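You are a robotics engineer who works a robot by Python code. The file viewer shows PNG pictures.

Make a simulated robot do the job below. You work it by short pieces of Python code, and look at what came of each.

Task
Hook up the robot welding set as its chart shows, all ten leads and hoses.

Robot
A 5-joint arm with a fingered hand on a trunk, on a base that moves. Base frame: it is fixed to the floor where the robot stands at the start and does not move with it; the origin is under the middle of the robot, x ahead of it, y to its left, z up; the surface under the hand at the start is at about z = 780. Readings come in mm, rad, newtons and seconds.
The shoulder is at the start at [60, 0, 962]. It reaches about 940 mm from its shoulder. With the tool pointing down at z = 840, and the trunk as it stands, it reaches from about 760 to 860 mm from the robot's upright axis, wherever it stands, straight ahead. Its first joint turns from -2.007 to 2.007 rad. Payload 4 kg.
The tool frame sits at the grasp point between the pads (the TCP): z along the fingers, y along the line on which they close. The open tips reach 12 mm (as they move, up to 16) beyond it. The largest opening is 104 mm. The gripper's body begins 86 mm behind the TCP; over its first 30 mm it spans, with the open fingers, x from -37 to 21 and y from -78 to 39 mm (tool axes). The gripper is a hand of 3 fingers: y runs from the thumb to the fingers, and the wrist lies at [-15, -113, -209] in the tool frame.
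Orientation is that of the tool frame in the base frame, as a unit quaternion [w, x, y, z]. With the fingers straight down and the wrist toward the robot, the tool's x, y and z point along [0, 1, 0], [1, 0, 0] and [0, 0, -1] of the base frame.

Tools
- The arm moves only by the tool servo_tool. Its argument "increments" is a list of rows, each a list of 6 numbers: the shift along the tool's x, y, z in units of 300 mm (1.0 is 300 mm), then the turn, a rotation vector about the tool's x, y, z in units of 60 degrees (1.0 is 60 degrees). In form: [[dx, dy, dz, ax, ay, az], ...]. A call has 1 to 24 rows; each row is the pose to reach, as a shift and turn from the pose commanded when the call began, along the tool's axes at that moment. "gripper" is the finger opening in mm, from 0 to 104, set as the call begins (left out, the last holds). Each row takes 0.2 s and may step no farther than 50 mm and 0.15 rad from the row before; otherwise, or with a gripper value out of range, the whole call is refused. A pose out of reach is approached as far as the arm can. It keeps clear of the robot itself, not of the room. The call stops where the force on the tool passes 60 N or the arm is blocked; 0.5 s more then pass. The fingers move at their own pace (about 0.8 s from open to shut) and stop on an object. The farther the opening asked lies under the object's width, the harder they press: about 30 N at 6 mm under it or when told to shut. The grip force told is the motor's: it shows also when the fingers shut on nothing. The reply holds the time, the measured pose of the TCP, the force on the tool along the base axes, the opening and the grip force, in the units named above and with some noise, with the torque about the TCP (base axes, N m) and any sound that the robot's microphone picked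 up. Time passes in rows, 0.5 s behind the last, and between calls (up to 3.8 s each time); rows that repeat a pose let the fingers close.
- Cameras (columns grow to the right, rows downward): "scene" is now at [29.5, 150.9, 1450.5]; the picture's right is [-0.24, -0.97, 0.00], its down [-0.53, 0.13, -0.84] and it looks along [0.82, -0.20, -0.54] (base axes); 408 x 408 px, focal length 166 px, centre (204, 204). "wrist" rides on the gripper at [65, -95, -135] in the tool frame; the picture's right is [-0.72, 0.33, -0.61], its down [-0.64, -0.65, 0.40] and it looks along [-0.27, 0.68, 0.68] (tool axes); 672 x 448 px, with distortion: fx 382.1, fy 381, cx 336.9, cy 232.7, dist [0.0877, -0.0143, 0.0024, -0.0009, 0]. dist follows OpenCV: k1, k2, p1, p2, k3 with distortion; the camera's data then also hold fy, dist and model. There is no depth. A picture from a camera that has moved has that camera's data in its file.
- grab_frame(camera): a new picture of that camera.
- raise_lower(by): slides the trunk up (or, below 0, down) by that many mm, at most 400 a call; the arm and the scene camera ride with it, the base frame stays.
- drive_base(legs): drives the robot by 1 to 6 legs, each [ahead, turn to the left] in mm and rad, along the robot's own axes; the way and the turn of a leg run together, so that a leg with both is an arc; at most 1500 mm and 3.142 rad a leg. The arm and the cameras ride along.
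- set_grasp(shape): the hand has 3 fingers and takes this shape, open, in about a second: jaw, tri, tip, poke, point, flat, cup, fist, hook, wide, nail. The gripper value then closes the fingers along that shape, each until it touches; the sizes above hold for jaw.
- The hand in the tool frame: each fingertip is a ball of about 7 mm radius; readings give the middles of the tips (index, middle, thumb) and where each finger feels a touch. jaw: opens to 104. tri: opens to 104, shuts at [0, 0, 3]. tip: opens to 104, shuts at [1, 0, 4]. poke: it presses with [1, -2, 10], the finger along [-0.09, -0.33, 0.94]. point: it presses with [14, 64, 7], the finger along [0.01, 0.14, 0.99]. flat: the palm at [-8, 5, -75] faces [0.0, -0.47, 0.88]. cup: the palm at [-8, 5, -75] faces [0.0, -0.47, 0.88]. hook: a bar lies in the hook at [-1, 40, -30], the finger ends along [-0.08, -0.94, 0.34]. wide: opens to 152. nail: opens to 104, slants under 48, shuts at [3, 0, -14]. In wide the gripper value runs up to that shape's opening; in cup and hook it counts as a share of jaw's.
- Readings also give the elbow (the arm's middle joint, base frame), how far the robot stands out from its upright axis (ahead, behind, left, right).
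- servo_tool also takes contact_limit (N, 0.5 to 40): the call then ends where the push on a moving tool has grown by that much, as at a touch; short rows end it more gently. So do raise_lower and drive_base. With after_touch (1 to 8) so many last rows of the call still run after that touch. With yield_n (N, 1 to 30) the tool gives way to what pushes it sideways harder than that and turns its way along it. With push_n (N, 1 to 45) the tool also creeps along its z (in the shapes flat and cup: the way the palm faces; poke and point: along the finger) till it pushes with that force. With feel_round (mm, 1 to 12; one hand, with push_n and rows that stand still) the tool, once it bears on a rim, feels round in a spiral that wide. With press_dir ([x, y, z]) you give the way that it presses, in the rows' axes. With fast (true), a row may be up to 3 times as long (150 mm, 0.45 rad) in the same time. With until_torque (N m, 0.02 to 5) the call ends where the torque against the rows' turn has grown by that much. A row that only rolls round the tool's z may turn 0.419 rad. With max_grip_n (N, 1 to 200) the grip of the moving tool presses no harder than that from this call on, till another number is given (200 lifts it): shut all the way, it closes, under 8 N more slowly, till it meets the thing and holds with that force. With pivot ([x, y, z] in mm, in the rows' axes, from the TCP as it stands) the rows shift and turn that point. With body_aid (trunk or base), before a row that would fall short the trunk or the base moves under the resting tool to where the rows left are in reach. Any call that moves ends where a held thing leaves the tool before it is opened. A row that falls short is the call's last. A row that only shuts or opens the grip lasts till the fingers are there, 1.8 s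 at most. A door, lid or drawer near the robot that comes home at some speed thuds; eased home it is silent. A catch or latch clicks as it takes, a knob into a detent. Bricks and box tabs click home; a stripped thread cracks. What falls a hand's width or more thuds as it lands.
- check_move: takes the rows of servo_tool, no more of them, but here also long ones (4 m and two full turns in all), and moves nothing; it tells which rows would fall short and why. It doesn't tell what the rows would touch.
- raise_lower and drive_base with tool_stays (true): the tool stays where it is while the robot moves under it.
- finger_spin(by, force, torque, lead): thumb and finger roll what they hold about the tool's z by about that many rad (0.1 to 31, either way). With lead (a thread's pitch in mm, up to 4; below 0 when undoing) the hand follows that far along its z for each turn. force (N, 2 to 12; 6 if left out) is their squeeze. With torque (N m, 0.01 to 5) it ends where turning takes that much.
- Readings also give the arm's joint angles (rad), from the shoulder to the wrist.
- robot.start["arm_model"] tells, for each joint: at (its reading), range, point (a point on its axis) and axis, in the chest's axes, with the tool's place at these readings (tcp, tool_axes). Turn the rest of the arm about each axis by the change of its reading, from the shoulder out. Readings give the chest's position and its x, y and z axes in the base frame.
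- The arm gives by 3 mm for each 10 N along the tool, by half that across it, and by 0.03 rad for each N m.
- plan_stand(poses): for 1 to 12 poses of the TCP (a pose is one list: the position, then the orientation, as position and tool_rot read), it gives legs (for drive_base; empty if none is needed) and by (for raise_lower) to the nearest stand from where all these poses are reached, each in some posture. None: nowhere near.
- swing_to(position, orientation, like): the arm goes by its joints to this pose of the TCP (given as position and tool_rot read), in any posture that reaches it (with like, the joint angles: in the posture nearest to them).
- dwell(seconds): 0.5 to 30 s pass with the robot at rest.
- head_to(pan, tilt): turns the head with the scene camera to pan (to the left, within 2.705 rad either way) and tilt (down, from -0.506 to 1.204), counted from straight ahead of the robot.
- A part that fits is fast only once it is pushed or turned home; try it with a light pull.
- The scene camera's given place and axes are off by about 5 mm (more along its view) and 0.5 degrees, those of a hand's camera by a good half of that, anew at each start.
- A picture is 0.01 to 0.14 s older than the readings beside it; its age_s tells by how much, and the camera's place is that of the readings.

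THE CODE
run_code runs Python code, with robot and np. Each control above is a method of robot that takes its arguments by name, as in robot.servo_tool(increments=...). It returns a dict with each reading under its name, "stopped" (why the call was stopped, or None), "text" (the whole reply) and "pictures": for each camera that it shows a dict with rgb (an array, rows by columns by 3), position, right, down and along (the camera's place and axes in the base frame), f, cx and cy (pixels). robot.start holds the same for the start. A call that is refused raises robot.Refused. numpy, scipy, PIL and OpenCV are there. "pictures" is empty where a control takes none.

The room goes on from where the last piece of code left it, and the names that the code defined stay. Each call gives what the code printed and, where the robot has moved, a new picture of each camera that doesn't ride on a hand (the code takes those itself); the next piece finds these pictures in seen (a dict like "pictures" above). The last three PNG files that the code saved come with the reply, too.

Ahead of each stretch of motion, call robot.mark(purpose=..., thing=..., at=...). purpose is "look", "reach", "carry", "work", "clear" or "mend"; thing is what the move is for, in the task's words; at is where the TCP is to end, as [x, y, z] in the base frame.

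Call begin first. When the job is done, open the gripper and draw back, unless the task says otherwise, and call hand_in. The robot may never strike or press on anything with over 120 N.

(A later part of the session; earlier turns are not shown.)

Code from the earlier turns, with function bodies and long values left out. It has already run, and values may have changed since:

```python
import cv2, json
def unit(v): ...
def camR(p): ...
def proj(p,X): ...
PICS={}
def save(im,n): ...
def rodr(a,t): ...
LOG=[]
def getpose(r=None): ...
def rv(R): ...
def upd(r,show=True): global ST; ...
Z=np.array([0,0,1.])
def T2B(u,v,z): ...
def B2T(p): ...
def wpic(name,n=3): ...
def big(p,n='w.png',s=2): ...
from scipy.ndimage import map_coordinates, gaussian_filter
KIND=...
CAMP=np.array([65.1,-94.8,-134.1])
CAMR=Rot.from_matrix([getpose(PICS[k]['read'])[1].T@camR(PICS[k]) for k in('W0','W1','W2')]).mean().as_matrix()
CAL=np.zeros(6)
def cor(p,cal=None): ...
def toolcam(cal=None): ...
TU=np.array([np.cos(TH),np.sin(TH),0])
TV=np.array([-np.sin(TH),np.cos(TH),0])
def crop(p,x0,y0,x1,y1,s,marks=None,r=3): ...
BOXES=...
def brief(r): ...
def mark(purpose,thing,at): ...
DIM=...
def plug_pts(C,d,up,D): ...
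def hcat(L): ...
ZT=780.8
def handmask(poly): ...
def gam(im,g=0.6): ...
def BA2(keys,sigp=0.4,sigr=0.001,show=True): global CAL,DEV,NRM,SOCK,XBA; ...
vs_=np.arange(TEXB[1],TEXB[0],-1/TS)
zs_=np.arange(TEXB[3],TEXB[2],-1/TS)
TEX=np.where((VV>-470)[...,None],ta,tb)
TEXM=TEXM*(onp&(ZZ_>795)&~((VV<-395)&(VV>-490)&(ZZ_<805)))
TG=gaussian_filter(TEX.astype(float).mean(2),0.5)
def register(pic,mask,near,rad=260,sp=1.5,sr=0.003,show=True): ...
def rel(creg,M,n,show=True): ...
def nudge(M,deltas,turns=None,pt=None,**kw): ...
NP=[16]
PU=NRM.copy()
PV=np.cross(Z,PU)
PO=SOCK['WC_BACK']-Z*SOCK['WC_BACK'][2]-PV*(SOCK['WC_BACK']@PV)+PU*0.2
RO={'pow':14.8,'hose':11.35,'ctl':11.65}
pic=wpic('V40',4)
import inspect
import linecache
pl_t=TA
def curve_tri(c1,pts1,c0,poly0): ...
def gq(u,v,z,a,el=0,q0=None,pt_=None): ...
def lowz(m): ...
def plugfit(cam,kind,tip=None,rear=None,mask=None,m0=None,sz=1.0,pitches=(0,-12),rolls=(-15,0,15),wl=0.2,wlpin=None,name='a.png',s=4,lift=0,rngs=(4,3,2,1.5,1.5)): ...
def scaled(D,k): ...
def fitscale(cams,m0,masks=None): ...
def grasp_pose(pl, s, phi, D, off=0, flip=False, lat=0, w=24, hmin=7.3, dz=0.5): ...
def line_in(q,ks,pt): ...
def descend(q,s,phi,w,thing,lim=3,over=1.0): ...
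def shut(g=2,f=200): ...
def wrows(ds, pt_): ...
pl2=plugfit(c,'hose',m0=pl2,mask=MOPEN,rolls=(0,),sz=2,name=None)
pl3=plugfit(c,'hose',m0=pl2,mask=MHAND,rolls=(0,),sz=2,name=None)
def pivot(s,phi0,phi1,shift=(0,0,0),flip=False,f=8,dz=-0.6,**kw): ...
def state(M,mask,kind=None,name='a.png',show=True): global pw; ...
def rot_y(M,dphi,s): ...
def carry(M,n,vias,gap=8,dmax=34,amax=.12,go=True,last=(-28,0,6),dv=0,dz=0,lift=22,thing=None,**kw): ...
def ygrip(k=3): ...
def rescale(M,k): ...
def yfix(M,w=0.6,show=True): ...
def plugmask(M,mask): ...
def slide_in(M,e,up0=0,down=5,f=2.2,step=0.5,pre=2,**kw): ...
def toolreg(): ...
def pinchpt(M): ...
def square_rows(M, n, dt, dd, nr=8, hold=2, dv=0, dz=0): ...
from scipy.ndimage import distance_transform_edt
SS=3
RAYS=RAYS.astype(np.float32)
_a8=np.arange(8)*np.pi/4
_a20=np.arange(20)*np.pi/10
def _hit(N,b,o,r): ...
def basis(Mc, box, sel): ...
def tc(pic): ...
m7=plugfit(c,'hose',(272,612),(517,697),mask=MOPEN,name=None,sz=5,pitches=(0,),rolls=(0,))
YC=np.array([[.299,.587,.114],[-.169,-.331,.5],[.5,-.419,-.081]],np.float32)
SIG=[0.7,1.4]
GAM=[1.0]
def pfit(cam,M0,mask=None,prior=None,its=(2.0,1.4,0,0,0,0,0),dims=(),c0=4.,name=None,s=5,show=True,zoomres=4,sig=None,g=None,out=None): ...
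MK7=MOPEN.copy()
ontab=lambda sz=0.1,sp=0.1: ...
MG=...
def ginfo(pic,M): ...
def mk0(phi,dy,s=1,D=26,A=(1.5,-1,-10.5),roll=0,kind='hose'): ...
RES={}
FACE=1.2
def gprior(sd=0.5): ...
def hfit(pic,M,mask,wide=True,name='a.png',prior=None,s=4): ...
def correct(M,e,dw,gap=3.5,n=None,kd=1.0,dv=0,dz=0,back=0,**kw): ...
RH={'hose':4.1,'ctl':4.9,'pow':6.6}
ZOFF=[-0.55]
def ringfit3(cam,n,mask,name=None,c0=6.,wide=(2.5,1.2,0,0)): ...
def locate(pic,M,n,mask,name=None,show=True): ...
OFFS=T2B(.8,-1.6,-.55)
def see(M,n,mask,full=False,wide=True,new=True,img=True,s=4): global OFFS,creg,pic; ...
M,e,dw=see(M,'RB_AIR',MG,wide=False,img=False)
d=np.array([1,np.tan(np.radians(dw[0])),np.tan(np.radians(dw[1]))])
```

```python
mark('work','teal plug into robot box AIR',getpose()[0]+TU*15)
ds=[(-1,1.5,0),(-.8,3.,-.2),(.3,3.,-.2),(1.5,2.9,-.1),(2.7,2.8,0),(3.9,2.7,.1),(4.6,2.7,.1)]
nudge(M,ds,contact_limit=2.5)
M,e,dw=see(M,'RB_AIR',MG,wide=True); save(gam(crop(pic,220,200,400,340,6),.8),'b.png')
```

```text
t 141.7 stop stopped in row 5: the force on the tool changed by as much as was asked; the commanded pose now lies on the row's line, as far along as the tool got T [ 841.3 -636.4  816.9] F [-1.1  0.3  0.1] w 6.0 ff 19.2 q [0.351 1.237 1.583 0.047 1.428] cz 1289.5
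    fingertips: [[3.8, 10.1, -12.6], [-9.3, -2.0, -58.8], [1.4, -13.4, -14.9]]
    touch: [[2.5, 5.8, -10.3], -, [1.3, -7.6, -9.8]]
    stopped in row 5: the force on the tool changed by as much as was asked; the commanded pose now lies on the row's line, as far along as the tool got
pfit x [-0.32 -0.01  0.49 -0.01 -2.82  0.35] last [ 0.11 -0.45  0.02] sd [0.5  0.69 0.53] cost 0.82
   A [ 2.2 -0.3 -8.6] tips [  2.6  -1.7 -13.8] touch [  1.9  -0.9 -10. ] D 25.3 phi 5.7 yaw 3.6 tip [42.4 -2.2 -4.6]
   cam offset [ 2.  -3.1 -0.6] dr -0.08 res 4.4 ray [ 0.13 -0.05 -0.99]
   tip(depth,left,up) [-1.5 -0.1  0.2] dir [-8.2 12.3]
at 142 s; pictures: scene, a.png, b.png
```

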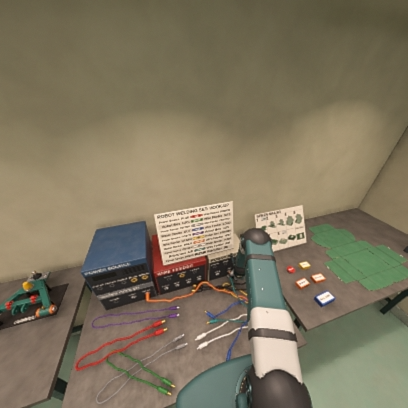

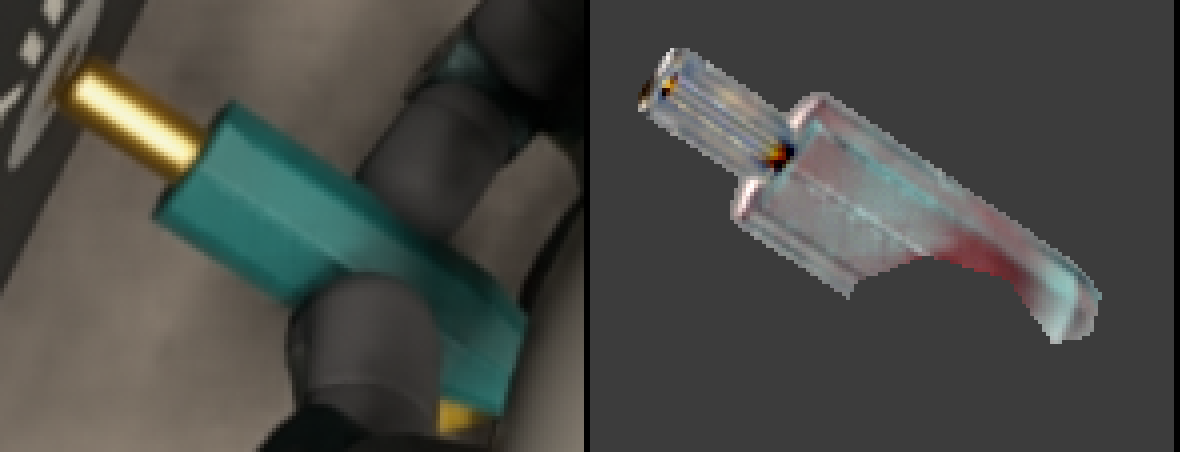

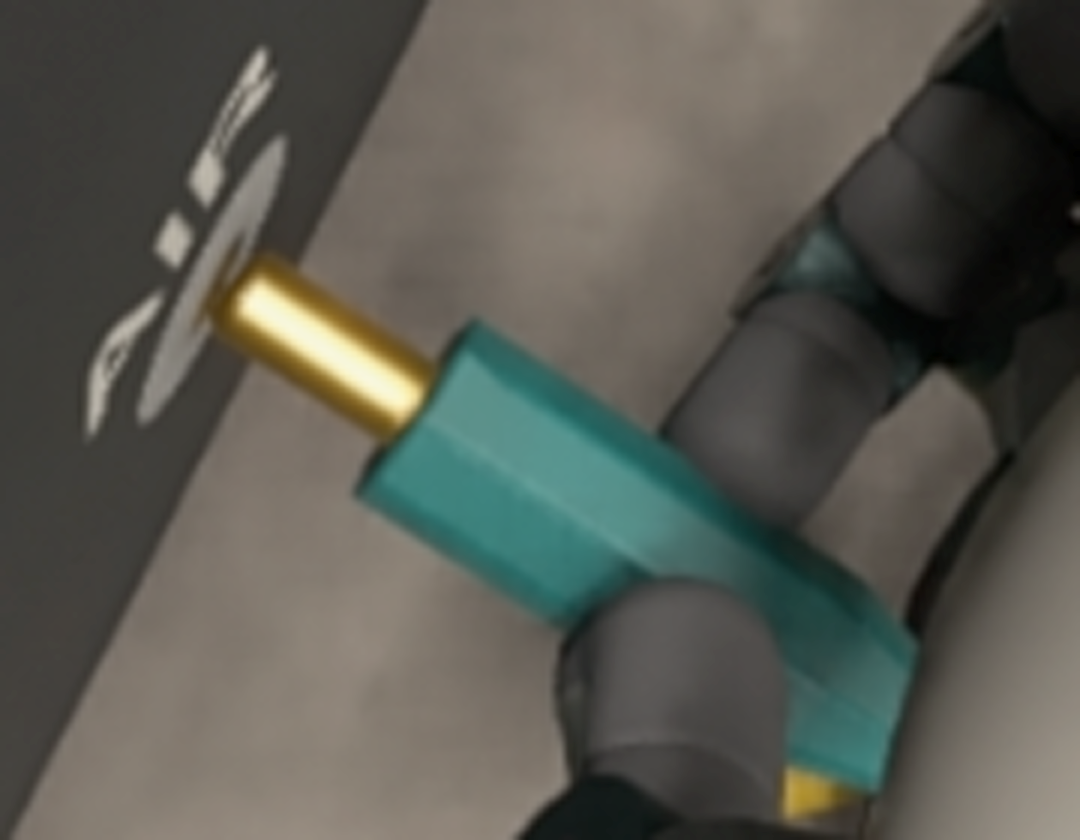

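```python
NK=7; NBB=8*NK+8*2+2; NB=NBB+13
def basis(Mc,box,sel):
    C,d,up,D=Mc; e2=unit(up-d*(up@d)); e1=np.cross(d,e2); E=np.stack([e1,e2,d],1); o=-C@E
    x0,y0,x1,y1=box; w,h=x1-x0,y1-y0; r=(sel[0]@E.astype(np.float32)); pix=sel[1]
    m=(D['W']-D['Wr'])/2/D['Lt']; cs=np.c_[np.cos(_a8),np.sin(_a8)]
    N=np.vstack([np.c_[cs,np.zeros(8)],np.c_[cs,-m*np.ones(8)],[[0,0,1],[0,0,-1]]]); b=np.r_[[D['W']/2]*8,[D['W']/2+D['L']*m]*8,0,D['L']+D['Lt']]
    hb,tb,kb=_hit(N,b,o,r); s=o[2]+tb*r[:,2]
    Rp=D['Dp']/2; ch=D.get('ch',.6); n2=np.hypot(r[:,0],r[:,1]); l=(o[0]*r[:,1]-o[1]*r[:,0])/n2/Rp; sc=o[2]-r[:,2]*(o[0]*r[:,0]+o[1]*r[:,1])/n2**2
    cand=np.where((np.abs(l)<1.03)&(sc>-3*Rp)&(sc<D['Lp']+3*Rp))[0]; cs2=np.c_[np.cos(_a20),np.sin(_a20)]
    N2=np.vstack([np.c_[cs2,np.zeros(20)],np.c_[cs2,np.ones(20)],[[0,0,1],[0,0,-1]]]); b2=np.r_[[Rp*.996]*20,[Rp+D['Lp']-ch]*20,D['Lp'],0.5]
    hp,tp,kp=_hit(N2,b2,o,r[cand]); v=hp&(~hb[cand]|(tp<tb[cand])); ip=cand[v]; kp=kp[v]; hb[ip]=False
    ib=np.where(hb)[0]; k=kb[ib]; sb=s[ib]
    u=np.where(k<8,k*NK+np.clip(-sb/D['L'],0,.9999)*(NK-1),np.where(k<16,8*NK+(k-8)*2+np.clip((-sb-D['L'])/D['Lt'],0,.9999),8*NK+k)); j=u.astype(int); f=u-j
    lp=np.clip(l[ip],-1,.9999); up_=np.where(kp<20,(lp+1)*4,np.where(kp<40,9+(lp+1),12)); jp=up_.astype(int); fp=up_-jp
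    idx=np.r_[j*w*h+pix[ib],(j+1)*w*h+pix[ib],(NBB+jp)*w*h+pix[ip],np.minimum(NBB+1+jp,NB-1)*w*h+pix[ip]]; wt=np.r_[1-f,f,1-fp,fp]
    return np.bincount(idx,wt/SS**2,NB*w*h).reshape(NB,h,w).astype(np.float32)
src=inspect.getsource(pfit).replace('54','NBB').replace("""    for k in range(16):
        for j in (0,1): gg=np.zeros(NB); gg[k*3+j]=1; gg[k*3+j+1]=-1; L0+=np.outer(gg,gg)*.3""","""    for j in [k*NK+i for k in range(8) for i in range(NK-1)]+[8*NK+2*k for k in range(8)]: gg=np.zeros(NB); gg[j]=1; gg[j+1]=-1; L0+=np.outer(gg,gg)*.6""")
PFSRC=src; exec(src)
MF=MG.copy(); cv2.fillPoly(MF,[np.array([(335,240),(312,320),(420,400),(420,240)])],0)
RES['V34']=M
for n in ('G26','V27','V28','V29','V31','V34'):
    p_=PICS[n]; print(n)
    for mk_ in (MG,MF):
        T=np.array(p_['read']['fingertips']); G=(T[0]+T[2])/2; t=p_['read']['touch']; yg=(G[1]+.4+(t[0][1]+t[2][1])/2)/2
        pr=lambda m:np.array([((m[0]-m[1]*((m[0]-G)@m[1]))[1]-yg)/.35])
        m,cost=pfit(tc(p_),RES[n],mk_,prior=pr,its=(1,0,0,0,0,0,0,0,0),show=False,name='a.png' if mk_ is MG else 'b.png'); ginfo(p_,m)
        if n[0]=='V': rel(locate(p_,m,'RB_AIR',MG,show=False),m,'RB_AIR')
```

```text
G26
   A [  1.7  -0.6 -11.8] tips [  3.2  -1.1 -14.4] touch [  2.6  -0.6 -11.6] D 25.9 phi 28.8 yaw -1.3 tip [37.6 -3.   8. ]
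   A [  1.7  -0.5 -11.7] tips [  3.2  -1.1 -14.4] touch [  2.6  -0.6 -11.6] D 25.9 phi 28.8 yaw -1.4 tip [37.6 -3.   8. ]
V27
   A [  1.6  -1.2 -10.9] tips [  2.5  -1.5 -13.8] touch [  1.   -1.  -10.2] D 25.7 phi 16.4 yaw 2.1 tip [40.8 -1.7  0.6]
   tip(depth,left,up) [-8.8 -6.3  4.7] dir [-8.5 10.5]
   A [  1.7  -1.2 -11. ] tips [  2.5  -1.5 -13.8] touch [  1.   -1.  -10.2] D 25.7 phi 16.3 yaw 2.0 tip [40.8 -1.8  0.4]
   tip(depth,left,up) [-8.8 -6.3  4.9] dir [-8.5 10.7]
V28
   A [  1.7  -1.4 -10.7] tips [  2.6  -1.7 -13.8] touch [  1.7  -1.4 -10.9] D 25.4 phi 15.3 yaw 1.8 tip [40.9 -2.4  0. ]
   tip(depth,left,up) [-3.3 -0.6  1.8] dir [-4.5  7.5]
   A [  1.7  -1.6 -10.8] tips [  2.6  -1.7 -13.8] touch [  1.7  -1.4 -10.9] D 25.5 phi 16.0 yaw 2.3 tip [40.7 -2.2  0.4]
   tip(depth,left,up) [-3.2 -0.6  1.3] dir [-4.6  6.6]
V29
   A [  2.2  -1.6 -10.4] tips [  2.7  -1.6 -14. ] touch [ 0.8 -1.8 -9.9] D 25.5 phi 7.2 yaw 3.3 tip [42.5 -4.5 -5.3]
   tip(depth,left,up) [-1.6 -0.4  3.1] dir [-6.3 15.6]
   A [  2.2  -1.6 -10.2] tips [  2.7  -1.6 -14. ] touch [ 0.8 -1.8 -9.9] D 25.4 phi 7.1 yaw 3.4 tip [42.4 -4.4 -5.2]
   tip(depth,left,up) [-1.6 -0.5  2.9] dir [-6.4 15.6]
V31
   A [  1.8  -1.  -10.2] tips [  2.6  -0.9 -14. ] touch [  2.2  -0.6 -10. ] D 25.1 phi 11.8 yaw 5.8 tip [41.2 -3.  -2. ]
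   tip(depth,left,up) [-2.1 -5.5  8.6] dir [-8.3 12.3]
   A [  1.8  -0.9 -10. ] tips [  2.6  -0.9 -14. ] touch [  2.2  -0.6 -10. ] D 25.1 phi 11.8 yaw 6.0 tip [41.1 -2.8 -1.8]
   tip(depth,left,up) [-2.  -5.6  8.4] dir [-8.4 12.2]
V34
   A [  2.   -1.3 -10. ] tips [  2.6  -1.7 -13.8] touch [ 2.  -1.2 -9.8] D 25.3 phi 9.1 yaw 6.7 tip [42.  -1.2 -3.6]
   tip(depth,left,up) [-1.7 -2.7  0.2] dir [-8.8  7.9]
   A [ 2.  -1.3 -9.9] tips [  2.6  -1.7 -13.8] touch [ 2.  -1.2 -9.8] D 25.3 phi 8.9 yaw 6.6 tip [42.  -1.3 -3.7]
   tip(depth,left,up) [-1.7 -2.8  0.3] dir [-8.8  8.1]
at 142 s; pictures: a.png, b.png
```

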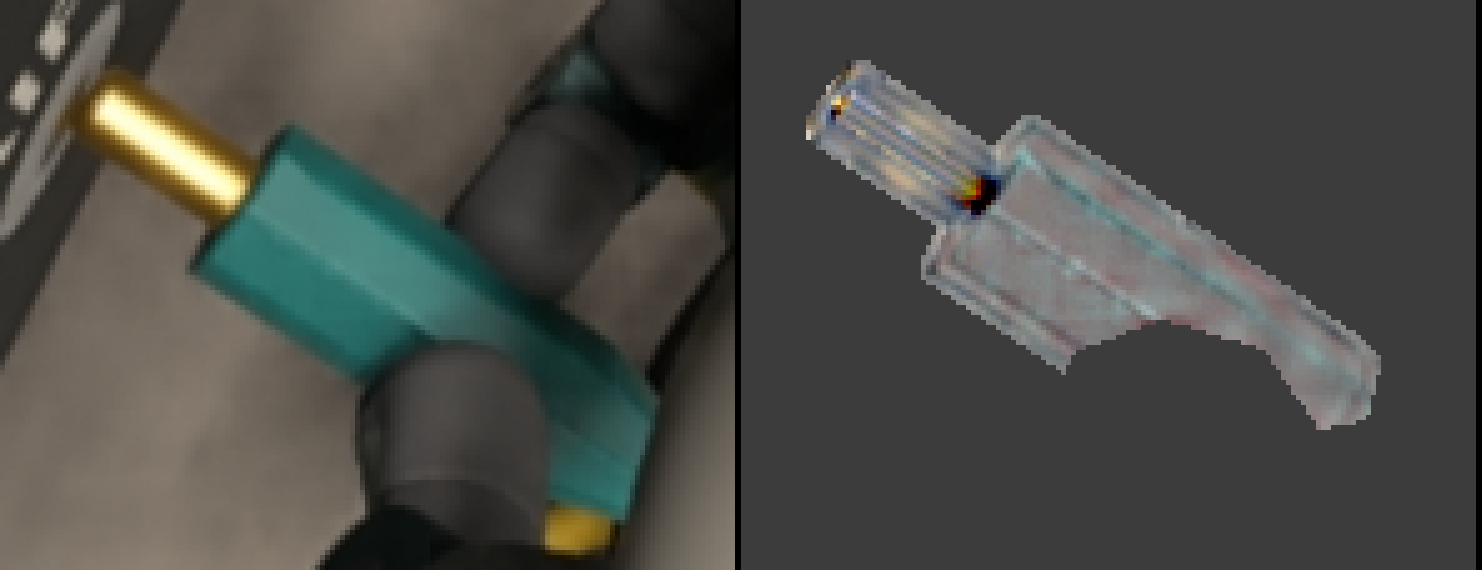

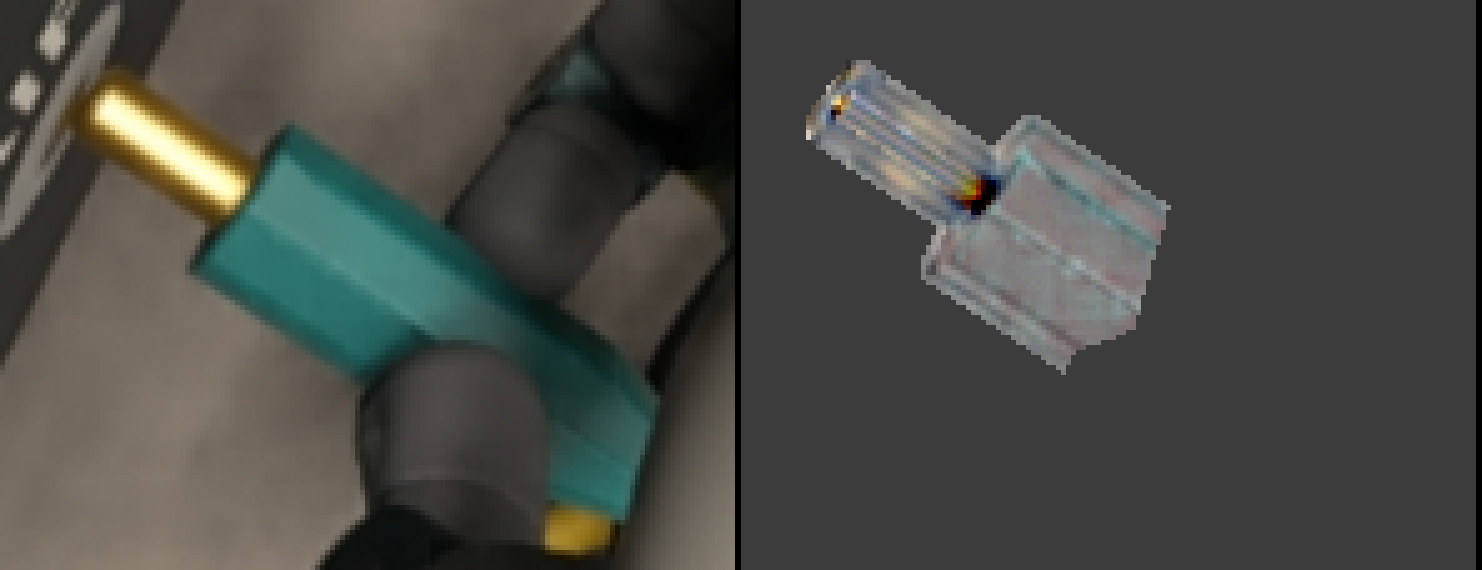

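```python
print(CAL,CAMP,toolcam()['position'])
names=['W%d'%i for i in range(17,31)]
ims=[]
for n in names:
    im=cv2.resize(PICS[n]['rgb'],None,fx=.5,fy=.5,interpolation=cv2.INTER_AREA).copy(); cv2.putText(im,n+' t%.0f'%PICS[n].get('read',{}).get('t',0),(4,16),0,.55,(255,255,0),2); ims.append(im)
while len(ims)%4: ims.append(ims[0]*0)
save(np.vstack([np.hstack(ims[i:i+4]) for i in range(0,len(ims),4)]),'a.png')
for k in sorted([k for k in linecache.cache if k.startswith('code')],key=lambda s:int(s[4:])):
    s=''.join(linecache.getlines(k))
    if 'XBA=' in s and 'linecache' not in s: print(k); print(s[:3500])
```

```text
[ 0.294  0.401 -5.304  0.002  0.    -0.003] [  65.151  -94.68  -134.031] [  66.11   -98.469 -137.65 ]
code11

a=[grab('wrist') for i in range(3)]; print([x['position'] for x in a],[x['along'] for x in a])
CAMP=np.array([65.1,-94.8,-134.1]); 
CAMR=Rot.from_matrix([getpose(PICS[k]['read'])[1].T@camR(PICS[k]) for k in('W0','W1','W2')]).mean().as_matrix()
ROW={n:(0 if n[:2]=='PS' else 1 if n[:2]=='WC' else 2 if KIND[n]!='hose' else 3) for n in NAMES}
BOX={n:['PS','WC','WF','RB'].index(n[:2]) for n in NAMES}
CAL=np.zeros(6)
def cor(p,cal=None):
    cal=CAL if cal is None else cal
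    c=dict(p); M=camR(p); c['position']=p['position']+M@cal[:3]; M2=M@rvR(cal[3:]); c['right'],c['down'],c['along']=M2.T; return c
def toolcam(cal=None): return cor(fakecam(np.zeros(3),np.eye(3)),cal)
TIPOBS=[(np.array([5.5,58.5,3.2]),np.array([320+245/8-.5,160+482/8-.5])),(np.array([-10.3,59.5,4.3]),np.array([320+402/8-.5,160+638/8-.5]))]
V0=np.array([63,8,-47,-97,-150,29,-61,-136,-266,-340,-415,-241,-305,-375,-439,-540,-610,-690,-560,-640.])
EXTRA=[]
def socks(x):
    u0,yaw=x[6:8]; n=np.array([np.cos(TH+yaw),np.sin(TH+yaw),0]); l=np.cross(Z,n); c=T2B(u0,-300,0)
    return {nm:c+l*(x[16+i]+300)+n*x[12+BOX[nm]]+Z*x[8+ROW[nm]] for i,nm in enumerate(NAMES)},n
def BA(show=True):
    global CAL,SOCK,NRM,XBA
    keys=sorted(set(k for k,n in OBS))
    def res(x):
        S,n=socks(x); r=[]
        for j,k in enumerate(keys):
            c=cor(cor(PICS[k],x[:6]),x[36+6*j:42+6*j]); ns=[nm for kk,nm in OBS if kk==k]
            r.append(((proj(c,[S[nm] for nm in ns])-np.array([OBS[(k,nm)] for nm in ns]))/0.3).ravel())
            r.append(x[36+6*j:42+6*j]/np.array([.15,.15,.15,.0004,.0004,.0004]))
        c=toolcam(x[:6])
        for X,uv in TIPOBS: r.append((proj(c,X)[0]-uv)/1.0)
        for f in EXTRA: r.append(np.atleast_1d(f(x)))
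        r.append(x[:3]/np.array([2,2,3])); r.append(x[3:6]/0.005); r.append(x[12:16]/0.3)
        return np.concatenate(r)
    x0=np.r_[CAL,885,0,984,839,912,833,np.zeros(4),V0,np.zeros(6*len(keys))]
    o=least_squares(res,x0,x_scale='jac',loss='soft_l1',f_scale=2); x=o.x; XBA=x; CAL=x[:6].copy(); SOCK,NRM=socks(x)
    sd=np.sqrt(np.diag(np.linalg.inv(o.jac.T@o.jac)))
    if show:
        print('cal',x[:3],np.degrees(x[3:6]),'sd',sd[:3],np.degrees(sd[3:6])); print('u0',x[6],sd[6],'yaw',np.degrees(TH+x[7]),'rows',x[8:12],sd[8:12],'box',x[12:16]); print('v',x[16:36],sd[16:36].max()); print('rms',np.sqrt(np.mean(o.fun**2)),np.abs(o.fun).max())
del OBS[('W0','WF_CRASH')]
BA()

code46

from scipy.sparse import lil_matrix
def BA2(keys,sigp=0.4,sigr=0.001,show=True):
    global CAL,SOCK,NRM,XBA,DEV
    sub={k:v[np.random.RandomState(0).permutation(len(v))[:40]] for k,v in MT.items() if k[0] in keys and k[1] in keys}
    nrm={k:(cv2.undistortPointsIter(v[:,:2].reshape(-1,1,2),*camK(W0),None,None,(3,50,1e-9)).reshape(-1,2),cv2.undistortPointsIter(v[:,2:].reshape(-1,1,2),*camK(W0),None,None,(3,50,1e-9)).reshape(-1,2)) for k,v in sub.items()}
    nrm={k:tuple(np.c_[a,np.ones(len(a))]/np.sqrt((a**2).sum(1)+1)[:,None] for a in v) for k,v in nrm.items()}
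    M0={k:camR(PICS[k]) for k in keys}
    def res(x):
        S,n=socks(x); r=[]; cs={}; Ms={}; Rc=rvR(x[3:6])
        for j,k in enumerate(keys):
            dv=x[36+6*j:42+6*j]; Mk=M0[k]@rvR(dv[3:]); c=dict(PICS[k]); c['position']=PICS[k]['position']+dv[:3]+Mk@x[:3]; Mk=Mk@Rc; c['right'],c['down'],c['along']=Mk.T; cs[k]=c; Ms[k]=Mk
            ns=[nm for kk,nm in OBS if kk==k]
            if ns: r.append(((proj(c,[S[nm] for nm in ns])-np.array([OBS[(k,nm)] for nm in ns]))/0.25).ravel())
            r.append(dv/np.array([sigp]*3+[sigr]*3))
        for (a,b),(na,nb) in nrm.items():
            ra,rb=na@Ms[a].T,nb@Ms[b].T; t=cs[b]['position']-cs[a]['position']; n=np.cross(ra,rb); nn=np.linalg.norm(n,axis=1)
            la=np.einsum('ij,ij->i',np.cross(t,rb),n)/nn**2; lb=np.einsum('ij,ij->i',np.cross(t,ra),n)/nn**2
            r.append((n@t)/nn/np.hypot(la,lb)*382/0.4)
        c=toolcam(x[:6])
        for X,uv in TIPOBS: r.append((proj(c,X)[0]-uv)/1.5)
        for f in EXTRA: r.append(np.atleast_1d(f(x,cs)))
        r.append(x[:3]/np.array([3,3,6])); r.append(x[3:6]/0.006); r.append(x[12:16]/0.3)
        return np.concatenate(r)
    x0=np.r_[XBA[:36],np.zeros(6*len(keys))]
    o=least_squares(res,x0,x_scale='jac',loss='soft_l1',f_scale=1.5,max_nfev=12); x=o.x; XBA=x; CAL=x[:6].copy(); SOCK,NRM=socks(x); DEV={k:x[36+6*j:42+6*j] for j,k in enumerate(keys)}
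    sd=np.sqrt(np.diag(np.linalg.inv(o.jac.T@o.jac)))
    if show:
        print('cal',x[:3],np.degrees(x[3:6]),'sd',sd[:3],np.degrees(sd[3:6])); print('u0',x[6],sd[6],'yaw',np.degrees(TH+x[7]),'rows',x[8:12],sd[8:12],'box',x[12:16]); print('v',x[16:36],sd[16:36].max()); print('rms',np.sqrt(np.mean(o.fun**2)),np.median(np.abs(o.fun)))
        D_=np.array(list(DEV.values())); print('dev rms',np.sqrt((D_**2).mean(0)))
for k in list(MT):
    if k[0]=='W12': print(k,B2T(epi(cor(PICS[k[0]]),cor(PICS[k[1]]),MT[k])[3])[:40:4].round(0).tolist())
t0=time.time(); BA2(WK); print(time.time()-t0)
at 142 s; pictures: a.png
```

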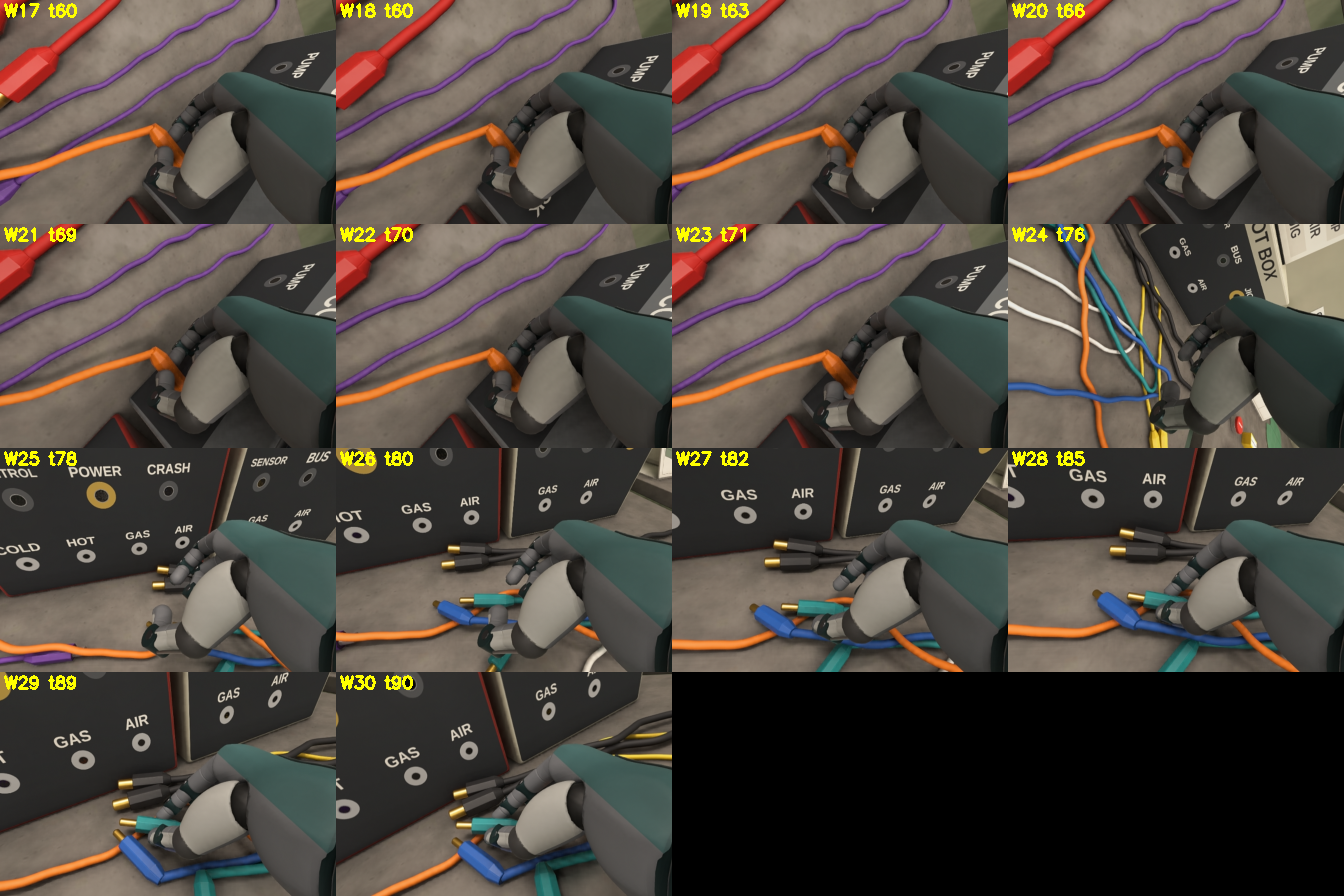

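```python
MALL=handmask([(230,448),(290,340),(300,300),(330,260),(345,215),(430,140),(672,170),(672,448)])
REG={}
for n,near in (('H7','WF_AIR'),('H8','WF_AIR'),('H9','WF_AIR'),('H10','WF_AIR'),('H5','RB_GAS'),('H4','RB_GAS'),('H1','RB_GAS'),('H2','RB_AIR'),('w_now','RB_AIR'),('V27','RB_AIR'),('W25','WF_GAS'),('W26','WF_AIR')):
    print(n,end=' '); REG[n]=register(PICS[n],MALL,SOCK[near],rad=260)
def sweep(a,b,box):
    uu,vv=np.meshgrid(np.arange(box[0],box[1],.5),np.arange(box[2],box[3],.5)); out=[]
    for z in np.arange(772,788,.5):
        P=uu.ravel()[:,None]*TU+vv.ravel()[:,None]*TV+Z*z; ims=[]; ok=np.ones(uu.shape,bool)
        for c in (a,b):
            uv=proj(c,P); I=np.stack([map_coordinates(c['rgb'][...,k].astype(float),[uv[:,1],uv[:,0]],order=1) for k in range(3)],-1).reshape(*uu.shape,3)
            m=map_coordinates(MALL.astype(float),[uv[:,1],uv[:,0]],order=1).reshape(uu.shape)>.99; g=I.mean(2)+1
            m&=(np.abs(I[...,0]/g-1.12)<.09)&(np.abs(I[...,2]/g-.88)<.08)&(g>75); ok&=m; ims.append(np.log(g))
        w=ok.astype(float); ok2=cv2.erode(ok.astype(np.uint8),np.ones((13,13),np.uint8))>0; f=[gaussian_filter(i,1.2)-gaussian_filter(i*w,4)/(gaussian_filter(w,4)+1e-6) for i in ims]
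        out.append((z,np.corrcoef(f[0][ok2],f[1][ok2])[0,1],ok2.sum()))
    o=np.array(out); i=o[:,1].argmax(); k=slice(max(0,i-2),i+3); pp=np.polyfit(o[k,0],o[k,1],2); return round(-pp[1]/2/pp[0],1),round(o[i,1],2),int(o[i,2])
for a,b,box in (('H7','H8',(740,820,-440,-340)),('H7','H9',(740,820,-440,-340)),('H7','H5',(730,820,-500,-420)),('w_now','H1',(760,870,-830,-670)),('w_now','H2',(760,870,-830,-670)),('V27','H2',(760,870,-830,-670)),('H5','H2',(760,870,-740,-500))):
    print(a,b,sweep(REG[a],REG[b],box))
```

```text
H7 reg [-0.8 -1.  -0.5] [-0.12  0.06  0.  ] sd [0.1 0.  0.1] 8438 2.1
H8 reg [ 0.5 -0.8 -0.2] [-0.06 -0.09 -0.04] sd [0.1 0.  0.1] 5108 2.1
H9 reg [ 0.4  0.7 -2. ] [-0.05 -0.02  0.02] sd [0.1 0.  0.1] 4832 2.1
H10 reg [-0.9 -1.  -1.1] [-0.11 -0.04  0.  ] sd [0.1 0.  0.1] 5594 2.2
H5 reg [-1.5 -1.5 -1.3] [-0.02  0.05  0.27] sd [0.4 0.1 0.2] 2185 2.1
H4 reg [-1.8 -0.8 -1.5] [-0.11  0.28  0.06] sd [0. 0. 0.] 18827 2.8
H1 reg [ 0.4 -0.7 -1.3] [-0.12  0.28 -0.04] sd [0.  0.  0.1] 9109 3.2
H2 reg [ 0.3 -0.8 -0.5] [0.1  0.11 0.25] sd [0.1 0.  0.1] 4532 2.6
w_now reg [ 1.  -1.8 -0.5] [-0.23  0.   -0.09] sd [0. 0. 0.] 6414 4.6
V27 reg [ 0.6 -1.7 -0.6] [-0.47 -0.05 -0.26] sd [0.  0.  0.1] 4649 3.8
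W25 reg [ 1.2 -0.7 -1.4] [-0.07 -0.19 -0.18] sd [0. 0. 0.] 17053 3.0
W26 reg [ 0.1 -0.2  0.6] [-0.03 -0.27 -0.11] sd [0. 0. 0.] 12377 2.2
H7 H8 (np.float64(775.9), np.float64(0.79), 17033)
H7 H9 (np.float64(775.8), np.float64(0.79), 16738)
H7 H5 (np.float64(775.4), np.float64(0.57), 8050)
w_now H1 (np.float64(775.3), np.float64(0.75), 28723)
w_now H2 (np.float64(776.6), np.float64(0.64), 16401)
V27 H2 (np.float64(776.6), np.float64(0.56), 19601)
H5 H2 (np.float64(776.9), np.float64(0.55), 17904)
at 142 s; pictures: none, as the robot has not moved
```

```python
for n,near in (('W0','RB_GAS'),('W1','WF_HOT'),('W2','WF_HOT'),('W3','WF_HOT'),('W12','WC_OUT'),('W13','WC_BACK'),('W24','RB_AIR'),('W27','WF_AIR'),('W28','WF_AIR'),('W29','WF_AIR'),('W30','WF_AIR'),('V28','RB_AIR'),('V23','RB_AIR'),('H3','RB_AIR')):
    try:
        print(n,end=' '); REG[n]=register(PICS[n],MALL,SOCK[near],rad=300)
    except Exception as ex: print('fail')
for n in REG:
    c=cor(PICS[n]); print(n,'cam',B2T(c['position']).round(0),'along',B2T(c['along']).round(2),'dpos',B2T(REG[n]['position']-c['position']).round(1),'drot cam',np.degrees(rv(camR(c).T@camR(REG[n]))).round(2))
```

```text
W0 reg [-0.9  1.1  2.2] [ 0.02 -0.1   0.09] sd [0.1 0.  0.1] 21897 5.3
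W1 reg [ 0.4  0.6 -0.8] [-0.22 -0.3  -0.3 ] sd [0.8 0.3 0.5] 4577 4.7
W2 reg [-0.5 -0.   0.1] [-0.06 -0.01 -0.  ] sd [0. 0. 0.] 36312 2.0
W3 reg [0. 0. 0.] [0. 0. 0.] sd [1.5 1.5 1.5] 0 0.0
W12 reg [0. 0. 0.] [0. 0. 0.] sd [1.5 1.5 1.5] 0 0.0
W13 reg [ 1.3  0.5 -0.2] [0.14 0.03 0.06] sd [0.6 0.7 0.5] 1056 1.7
W24 reg [0.2 0.  0.3] [ 0.02 -0.02 -0.  ] sd [0.1 0.  0. ] 10824 1.1
W27 reg [ 0.  -0.5 -1. ] [-0.01 -0.09 -0.1 ] sd [0.1 0.  0. ] 10088 2.2
W28 reg [-0.1  0.2 -1.5] [-0.   -0.14 -0.05] sd [0.1 0.  0. ] 9660 2.5
W29 reg [ 0.3 -0.4 -1.3] [-0.05 -0.18 -0.17] sd [0.1 0.  0. ] 10008 2.5
W30 reg [ 0.4 -0.  -2.5] [-0.13 -0.29 -0.21] sd [0.1 0.  0. ] 10338 2.5
V28 reg [ 0.9 -2.3 -0.2] [-0.19  0.05 -0.07] sd [0.  0.  0.1] 5307 4.8
V23 reg [ 1.3 -3.  -0.7] [-0.46 -0.08 -0.09] sd [0.  0.1 0.1] 3996 5.1
H3 reg [-0.1 -0.5 -0.6] [ 0.05 -0.07  0.23] sd [0.1 0.  0.1] 4211 2.5
H7 cam [ 659. -442.  975.] along [ 0.55 -0.41 -0.73] dpos [-0.6 -0.8 -0.2] drot cam [-0.05  0.08 -0.09]
H8 cam [ 691. -408.  943.] along [ 0.48 -0.33 -0.81] dpos [ 0.4 -0.5 -0.5] drot cam [0.08 0.08 0.01]
H9 cam [ 692. -408.  942.] along [ 0.48 -0.33 -0.81] dpos [ 0.3  0.7 -2. ] drot cam [ 0.02  0.04 -0.04]
H10 cam [ 686. -406.  938.] along [ 0.52 -0.34 -0.79] dpos [-1.  -0.8 -1.2] drot cam [ 0.04  0.09 -0.06]
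H5 cam [ 643. -488.  942.] along [ 0.47 -0.5  -0.73] dpos [-1.7 -2.6 -1.1] drot cam [ 0.06 -0.14 -0.22]
H4 cam [ 662. -466. 1015.] along [ 0.69 -0.49 -0.54] dpos [-1.  -1.  -0.4] drot cam [-0.23  0.01 -0.2 ]
H1 cam [ 780. -557. 1054.] along [ 0.07 -0.22 -0.97] dpos [ 1.5 -0.4 -0.8] drot cam [-0.13  0.27 -0.03]
H2 cam [ 765. -548.  985.] along [ 0.2  -0.26 -0.95] dpos [ 0.1 -1.7 -0.1] drot cam [-0.16 -0.08 -0.23]
w_now cam [ 833. -644. 1021.] along [ 0.04 -0.2  -0.98] dpos [ 1.2 -1.  -0.5] drot cam [0.18 0.16 0.07]
V27 cam [ 830. -638. 1002.] along [ 0.08 -0.21 -0.98] dpos [ 0.9 -0.1 -0.6] drot cam [0.41 0.28 0.2 ]
W25 cam [ 666. -356. 1010.] along [ 0.68 -0.22 -0.7 ] dpos [ 0.8  0.3 -2. ] drot cam [0.19 0.18 0.08]
W26 cam [ 642. -394.  978.] along [ 0.65 -0.29 -0.7 ] dpos [-0.5  0.5 -0.6] drot cam [0.27 0.08 0.08]
W0 cam [ 464. -360. 1341.] along [ 0.24 -0.69 -0.68] dpos [-2.1  0.5  1.4] drot cam [ 0.13 -0.04  0.  ]
W1 cam [ 490. -211. 1216.] along [ 0.84 -0.51  0.17] dpos [-0.6  4.6 -2.9] drot cam [-0.27  0.34 -0.18]
W2 cam [459. -86. 976.] along [ 0.98 -0.14  0.11] dpos [-0.5  0.1 -0.1] drot cam [ 0.01  0.   -0.06]
W3 cam [ 496. -631. 1033.] along [ 0.28 -0.76 -0.58] dpos [-0. -0.  0.] drot cam [-0. -0.  0.]
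W12 cam [ 713. -188.  963.] along [ 0.5   0.38 -0.78] dpos [-0. -0.  0.] drot cam [ 0.  0. -0.]
W13 cam [ 731. -184.  964.] along [ 0.52  0.36 -0.77] dpos [ 1.3  0.1 -0.3] drot cam [0.1  0.12 0.02]
W24 cam [ 516. -500. 1017.] along [ 0.66 -0.51 -0.55] dpos [ 0.1 -0.   0.2] drot cam [0.01 0.01 0.02]
W27 cam [ 666. -400.  966.] along [ 0.62 -0.32 -0.71] dpos [-0.1 -0.1 -1.3] drot cam [0.08 0.08 0.07]
W28 cam [ 674. -392.  952.] along [ 0.62 -0.31 -0.72] dpos [-0.3  0.5 -2. ] drot cam [0.13 0.05 0.05]
W29 cam [ 680. -396.  937.] along [ 0.71 -0.26 -0.66] dpos [ 0.1  0.4 -1.9] drot cam [0.2  0.13 0.08]
W30 cam [ 665. -405.  925.] along [ 0.77 -0.24 -0.59] dpos [ 0.1  1.1 -3.6] drot cam [0.36 0.13 0.02]
V28 cam [ 847. -635. 1001.] along [ 0.02 -0.2  -0.98] dpos [ 1.2 -1.8 -0.2] drot cam [0.11 0.17 0.05]
V23 cam [ 816. -664. 1010.] along [ 0.05 -0.09 -0.99] dpos [ 1.4 -1.4 -0.6] drot cam [0.47 0.07 0.07]
H3 cam [ 771. -545.  975.] along [ 0.2  -0.25 -0.95] dpos [-0.7 -1.  -0.7] drot cam [ 0.01 -0.16 -0.19]
at 142 s; pictures: none, as the robot has not moved
```

```python
ZV=776.0
def fromtool(c,M):
    t=toolcam(); R=camR(c)@camR(t).T; p=c['position']-R@t['position']; return (p+R@M[0],R@M[1],R@M[2],M[3])
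def totool(c,M):
    t=toolcam(); R=camR(c)@camR(t).T; p=c['position']-R@t['position']; return (R.T@(M[0]-p),R.T@M[1],R.T@M[2],M[3])
REG['G26']=register(PICS['G26'],MALL,SOCK['WF_AIR'],rad=260)
for n,m0,mk_ in (('H7',m7,MK7),('H8',pl2,MG),('H9',pl2,MG),('H10',pl3,MG),('G26',None,MG),('w_now',pl_t,None),('H1',pl_t,None),('H2',pl_t,None)):
    c=REG[n]
    if m0 is None: m=fromtool(c,RES[n])
    else: m=plugfit(c,'hose',m0=m0[:3]+(DIM['hose'],),mask=mk_,name=None,rolls=(0,),sz=30,rngs=(6,4,3,2,1.5))
    m,cost=pfit(c,m,mk_,its=(2,1.4,1,0,0,0,0,0,0),show=False)
    body,pin=plug_pts(*m); pitch=np.degrees(np.arcsin(m[1][2])); zc=c['position'][2]
    low=(m[0]-m[1]*18)[2]-m[3]['W']/2 if abs(pitch)<3 else body[:,2].min()
    print(n,'pitch',round(pitch,1),'low',round(low,1),'pin low',round(pin[:,2].min(),1),'k',round((zc-ZV)/(zc-low),4),'cost',round(cost,2),B2T(m[0]).round(1)); RES[n+'w']=m
```

```text
reg [-0.4 -0.6 -0.7] [ 0.02 -0.02 -0.14] sd [0.1 0.  0. ] 8132 2.5
plug mid [ 748.9 -458.2  790.6] low 1.9 ang 54.2 pitch -2.3 roll 0 err 0.15 scores [288]
H7 pitch 0.2 low 781.9 pin low 785.7 k 1.0303 cost 0.38 [ 761.  -441.9  789. ]
plug mid [ 750.2 -457.1  789.5] low 1.2 ang 54.5 pitch -1.0 roll 0 err 0.12 scores [199]
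H8 pitch 2.6 low 779.1 pin low 783.8 k 1.0191 cost 0.44 [ 763. -441.  787.]
plug mid [ 750.1 -456.1  790.3] low 1.8 ang 54.2 pitch -1.6 roll 0 err 0.12 scores [205]
H9 pitch 3.5 low 777.1 pin low 783.1 k 1.0065 cost 0.44 [ 763.6 -440.2  786.4]
plug mid [ 751.5 -456.8  788.8] low 0.0 ang 57.5 pitch 2.9 roll 0 err 0.13 scores [243]
H10 pitch 5.5 low 777.8 pin low 785.2 k 1.0112 cost 0.45 [ 763.2 -440.2  788.4]
G26 pitch 6.1 low 779.2 pin low 787.2 k 1.0214 cost 0.49 [ 773.3 -446.5  790.4]
plug mid [ 864.7 -638.9  795.6] low 1.8 ang -67.0 pitch -16.4 roll 0 err 0.17 scores [320]
w_now pitch -15.1 low 782.2 pin low 782.5 k 1.0259 cost 0.4 [ 872.4 -656.8  789.6]
plug mid [ 862.3 -635.5  799. ] low 5.4 ang -66.9 pitch -15.7 roll -1 err 0.14 scores [187]
H1 pitch -15.1 low 783.1 pin low 783.4 k 1.0261 cost 0.41 [ 871.1 -654.4  790.5]
plug mid [ 861.2 -634.7  798.1] low 4.6 ang -66.4 pitch -15.2 roll 1 err 0.15 scores [224]
H2 pitch -14.7 low 782.3 pin low 782.7 k 1.0309 cost 0.48 [ 870.7 -654.   789.7]
at 142 s; pictures: none, as the robot has not moved
```

```python
OLD=dict(CAL=CAL.copy(),SOCK={k:v.copy() for k,v in SOCK.items()},PO=PO.copy(),ZT=ZT,DIM={k:dict(v) for k,v in DIM.items()})
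t_=toolcam(); rp=unit(np.array([2,-1,-11.])-t_['position']); cam_old=t_['position'].copy()
CAL=CAL.copy(); CAL[:3]-=4.1*(CAMR.T@rp); print(toolcam()['position'],CAL)
SH=T2B(-.8,1.0,4.0); SOCK={k:v+SH for k,v in SOCK.items()}; PO=PO+SH; ZT=780.0
DIM['hose']={k:(v*1.024 if k!='ch' else v) for k,v in DIM['hose'].items()}
for k in ('ctl','pow'): DIM[k]={a:b*1.008 for a,b in DIM[k].items()}; DIM[k]['ch']=.5
BOXES={n:((b[0][0]-(.8 if n!='table' else 0),b[0][1]),b[1],(b[2][0],b[2][1]+(4 if n!='table' else 0))) for n,b in BOXES.items()}
OFFS=T2B(1.5,-2.5,-.55)
def gprior(sd=0.35):
    yt,ys=ygrip(); yg=(yt+.1+np.mean(ys))/2 if len(ys) else yt+.1; T=np.array(LOG[-1]['fingertips']); G=(T[0]+T[2])/2
    return lambda m:np.array([((m[0]-m[1]*((m[0]-G)@m[1]))[1]-yg)/sd])
M,e,dw=see(M,'RB_AIR',MG,wide=True,img=False)
mark('work','teal plug into robot box AIR',getpose()[0]+TU*15)
ds=[(-1.5,-e[1]*.5,-e[2]*.5),(-1.3,-e[1],-e[2]-.2)]+[(k,-e[1]-.07*k,-e[2]-.2+.09*k) for k in (0,1.2,2.4,3.6,4.8,5.4)]
nudge(M,ds,contact_limit=2.5)
M,e,dw=see(M,'RB_AIR',MG,wide=True,img=False); save(gam(crop(pic,220,200,400,340,5),.8),'b.png')
```

```text
[  67.637 -100.79  -140.665] [ 0.29  -0.278 -9.347  0.002  0.    -0.003]
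pfit x [-0.03 -0.01  0.13 -0.01  0.03  0.1 ] last [-0.01  0.05 -0.  ] sd [0.45 0.64 0.48] cost 0.503
   A [  2.   -1.2 -10. ] tips [  2.6  -1.7 -13.8] touch [  1.9  -0.9 -10. ] D 25.9 phi 9.3 yaw 6.3 tip [42.8 -1.4 -3.3]
   cam offset [ 0.7 -2.2 -0.6] dr -0.08 res 5.3 ray [ 0.12 -0.05 -0.99]
   tip(depth,left,up) [-1.2 -0.3 -5.2] dir [-8.4  8. ]
t 143.8 stop stopped in row 8: the force on the tool changed by as much as was asked; the commanded pose now lies on the row's line, as far along as the tool got T [ 845.1 -634.5  821.7] F [-0.9  0.1 -0.1] w 6.3 ff 16.2 q [0.346 1.229 1.58  0.058 1.433] cz 1289.5
    fingertips: [[3.0, 10.7, -13.8], [-9.3, -2.0, -58.8], [1.4, -13.4, -14.9]]
    touch: [[2.3, 5.5, -9.7], -, [-1.0, -7.0, -9.3]]
    stopped in row 8: the force on the tool changed by as much as was asked; the commanded pose now lies on the row's line, as far along as the tool got
pfit x [-0.    0.   -0.08 -0.01  0.11  0.01] last [ 0.   -0.01 -0.01] sd [0.42 0.57 0.52] cost 0.615
   A [ 1.5 -0.8 -9.8] tips [  2.2  -1.4 -14.4] touch [ 0.6 -0.8 -9.5] D 25.9 phi 8.6 yaw 3.9 tip [42.5 -1.  -3.6]
no ring
   tip(depth,left,up) [ 3.7 -0.1 -0.1] dir [-8.8  8.6]
at 144 s; pictures: scene, b.png
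```

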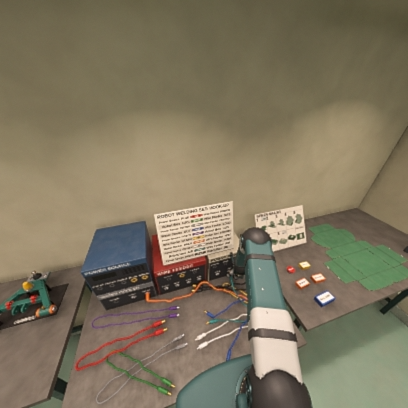

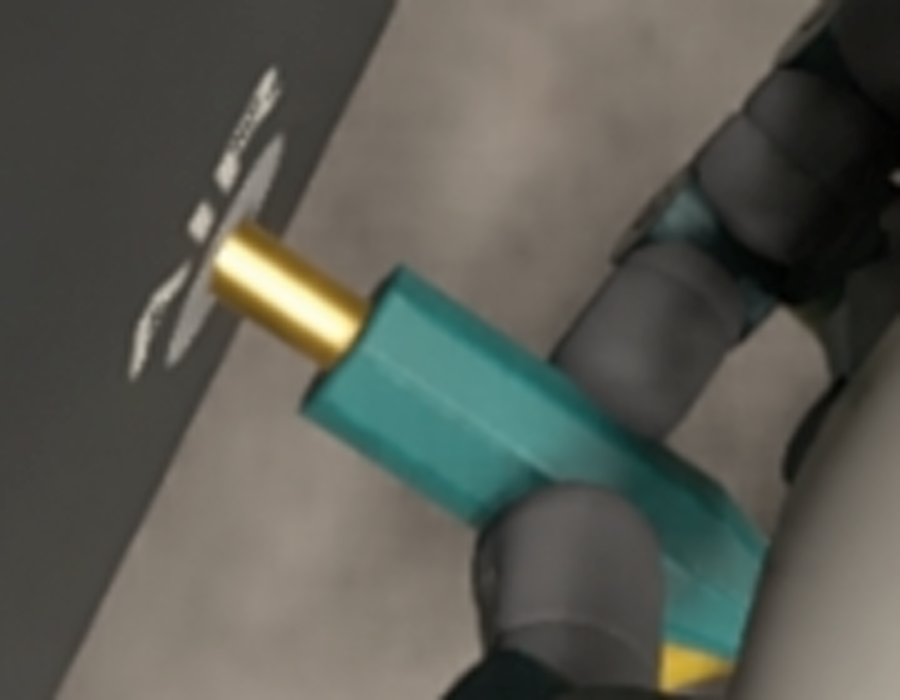

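```python
dt=unit([np.cos(np.radians(29)),-0.035,np.sin(np.radians(29))])
rows,pd=square_rows(M,'RB_AIR',dt,-0.5,nr=8,hold=1)
r=upd(robot.servo_tool(increments=rows,push_n=3,press_dir=pd),False); brief(r)
A=pinchpt(M); M=(A+dt*25.9,dt,rodr(np.array([0,1.,0]),-np.radians(20))@M[2],M[3])
M,e,dw=see(M,'RB_AIR',MG,wide=True,img=False); save(gam(crop(pic,220,200,400,340,5),.8),'b.png')
```

```text
pinch point off [-36.8   6.3  -6.4]
   turn 8.3 [('RB', 29.2, 54), ('table', 43.4, 19)]
t 145.8 stop None T [ 846.1 -641.   827.1] F [-2.9  2.7 -4.7] w 4.6 ff 30.2 q [ 0.353  1.216  1.67  -0.148  1.489] cz 1291.0
    fingertips: [[2.5, 11.3, -11.0], [-9.3, -2.0, -58.8], [1.3, -12.3, -15.0]]
    touch: [[5.1, 6.5, -7.6], -, [4.3, -7.6, -8.8]]
pfit x [-0.05 -0.02  0.11  0.03 -0.33  0.12] last [ 0.02 -0.04  0.  ] sd [0.46 0.85 0.54] cost 0.648
   A [  0.4  -0.6 -10.6] tips [  1.9  -0.5 -13. ] touch [ 4.7 -0.5 -8.2] D 26.6 phi 32.0 yaw 10.5 tip [36.1  1.6 11.7]
   cam offset [ 0.2 -1.4 -0.6] dr 0.02 res 4.2 ray [ 0.21 -0.05 -0.98]
   tip(depth,left,up) [ 2.4 -0.1 -3.6] dir [-2.4 -5.5]
at 146 s; pictures: scene, b.png
```

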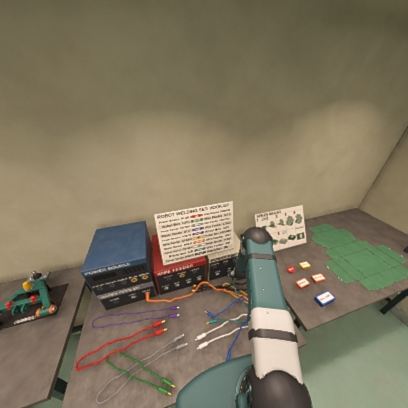

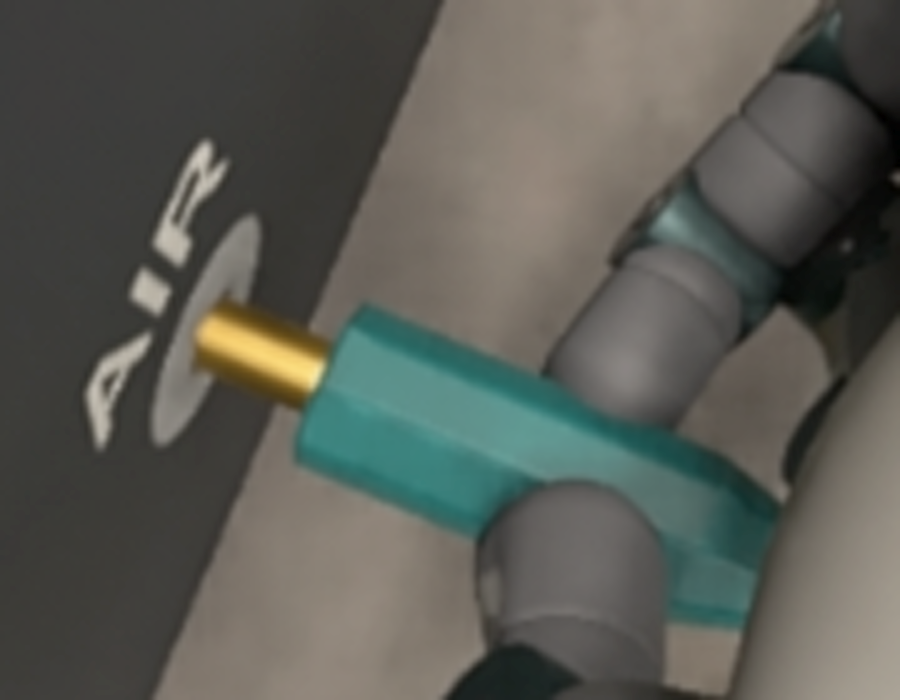

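```python
mark('work','teal plug into robot box AIR',getpose()[0]+TU*13)
ds=[(0,.8,-1.5),(1,1.2,-2.2)]+[(k,1.2,-2.2) for k in (3,5,7,9,11,13,15,16.5)]
nudge(M,ds,contact_limit=16)
NP[0]+=1; pic=wpic('V%d'%NP[0],4); save(gam(crop(pic,220,200,400,340,5),.8),'b.png')
```

```text
t 148.1 stop None T [ 856.6 -639.6  826.7] F [-15.5  -2.   -1.5] w 5.0 ff 30.2 q [ 0.344  1.232  1.627 -0.119  1.51 ] cz 1290.7
    fingertips: [[2.5, 11.3, -11.0], [-9.3, -2.0, -58.8], [0.0, -10.7, -16.3]]
    touch: [[3.8, 7.3, -9.2], -, [2.0, -6.7, -10.2]]
at 148 s; pictures: scene, b.png
```

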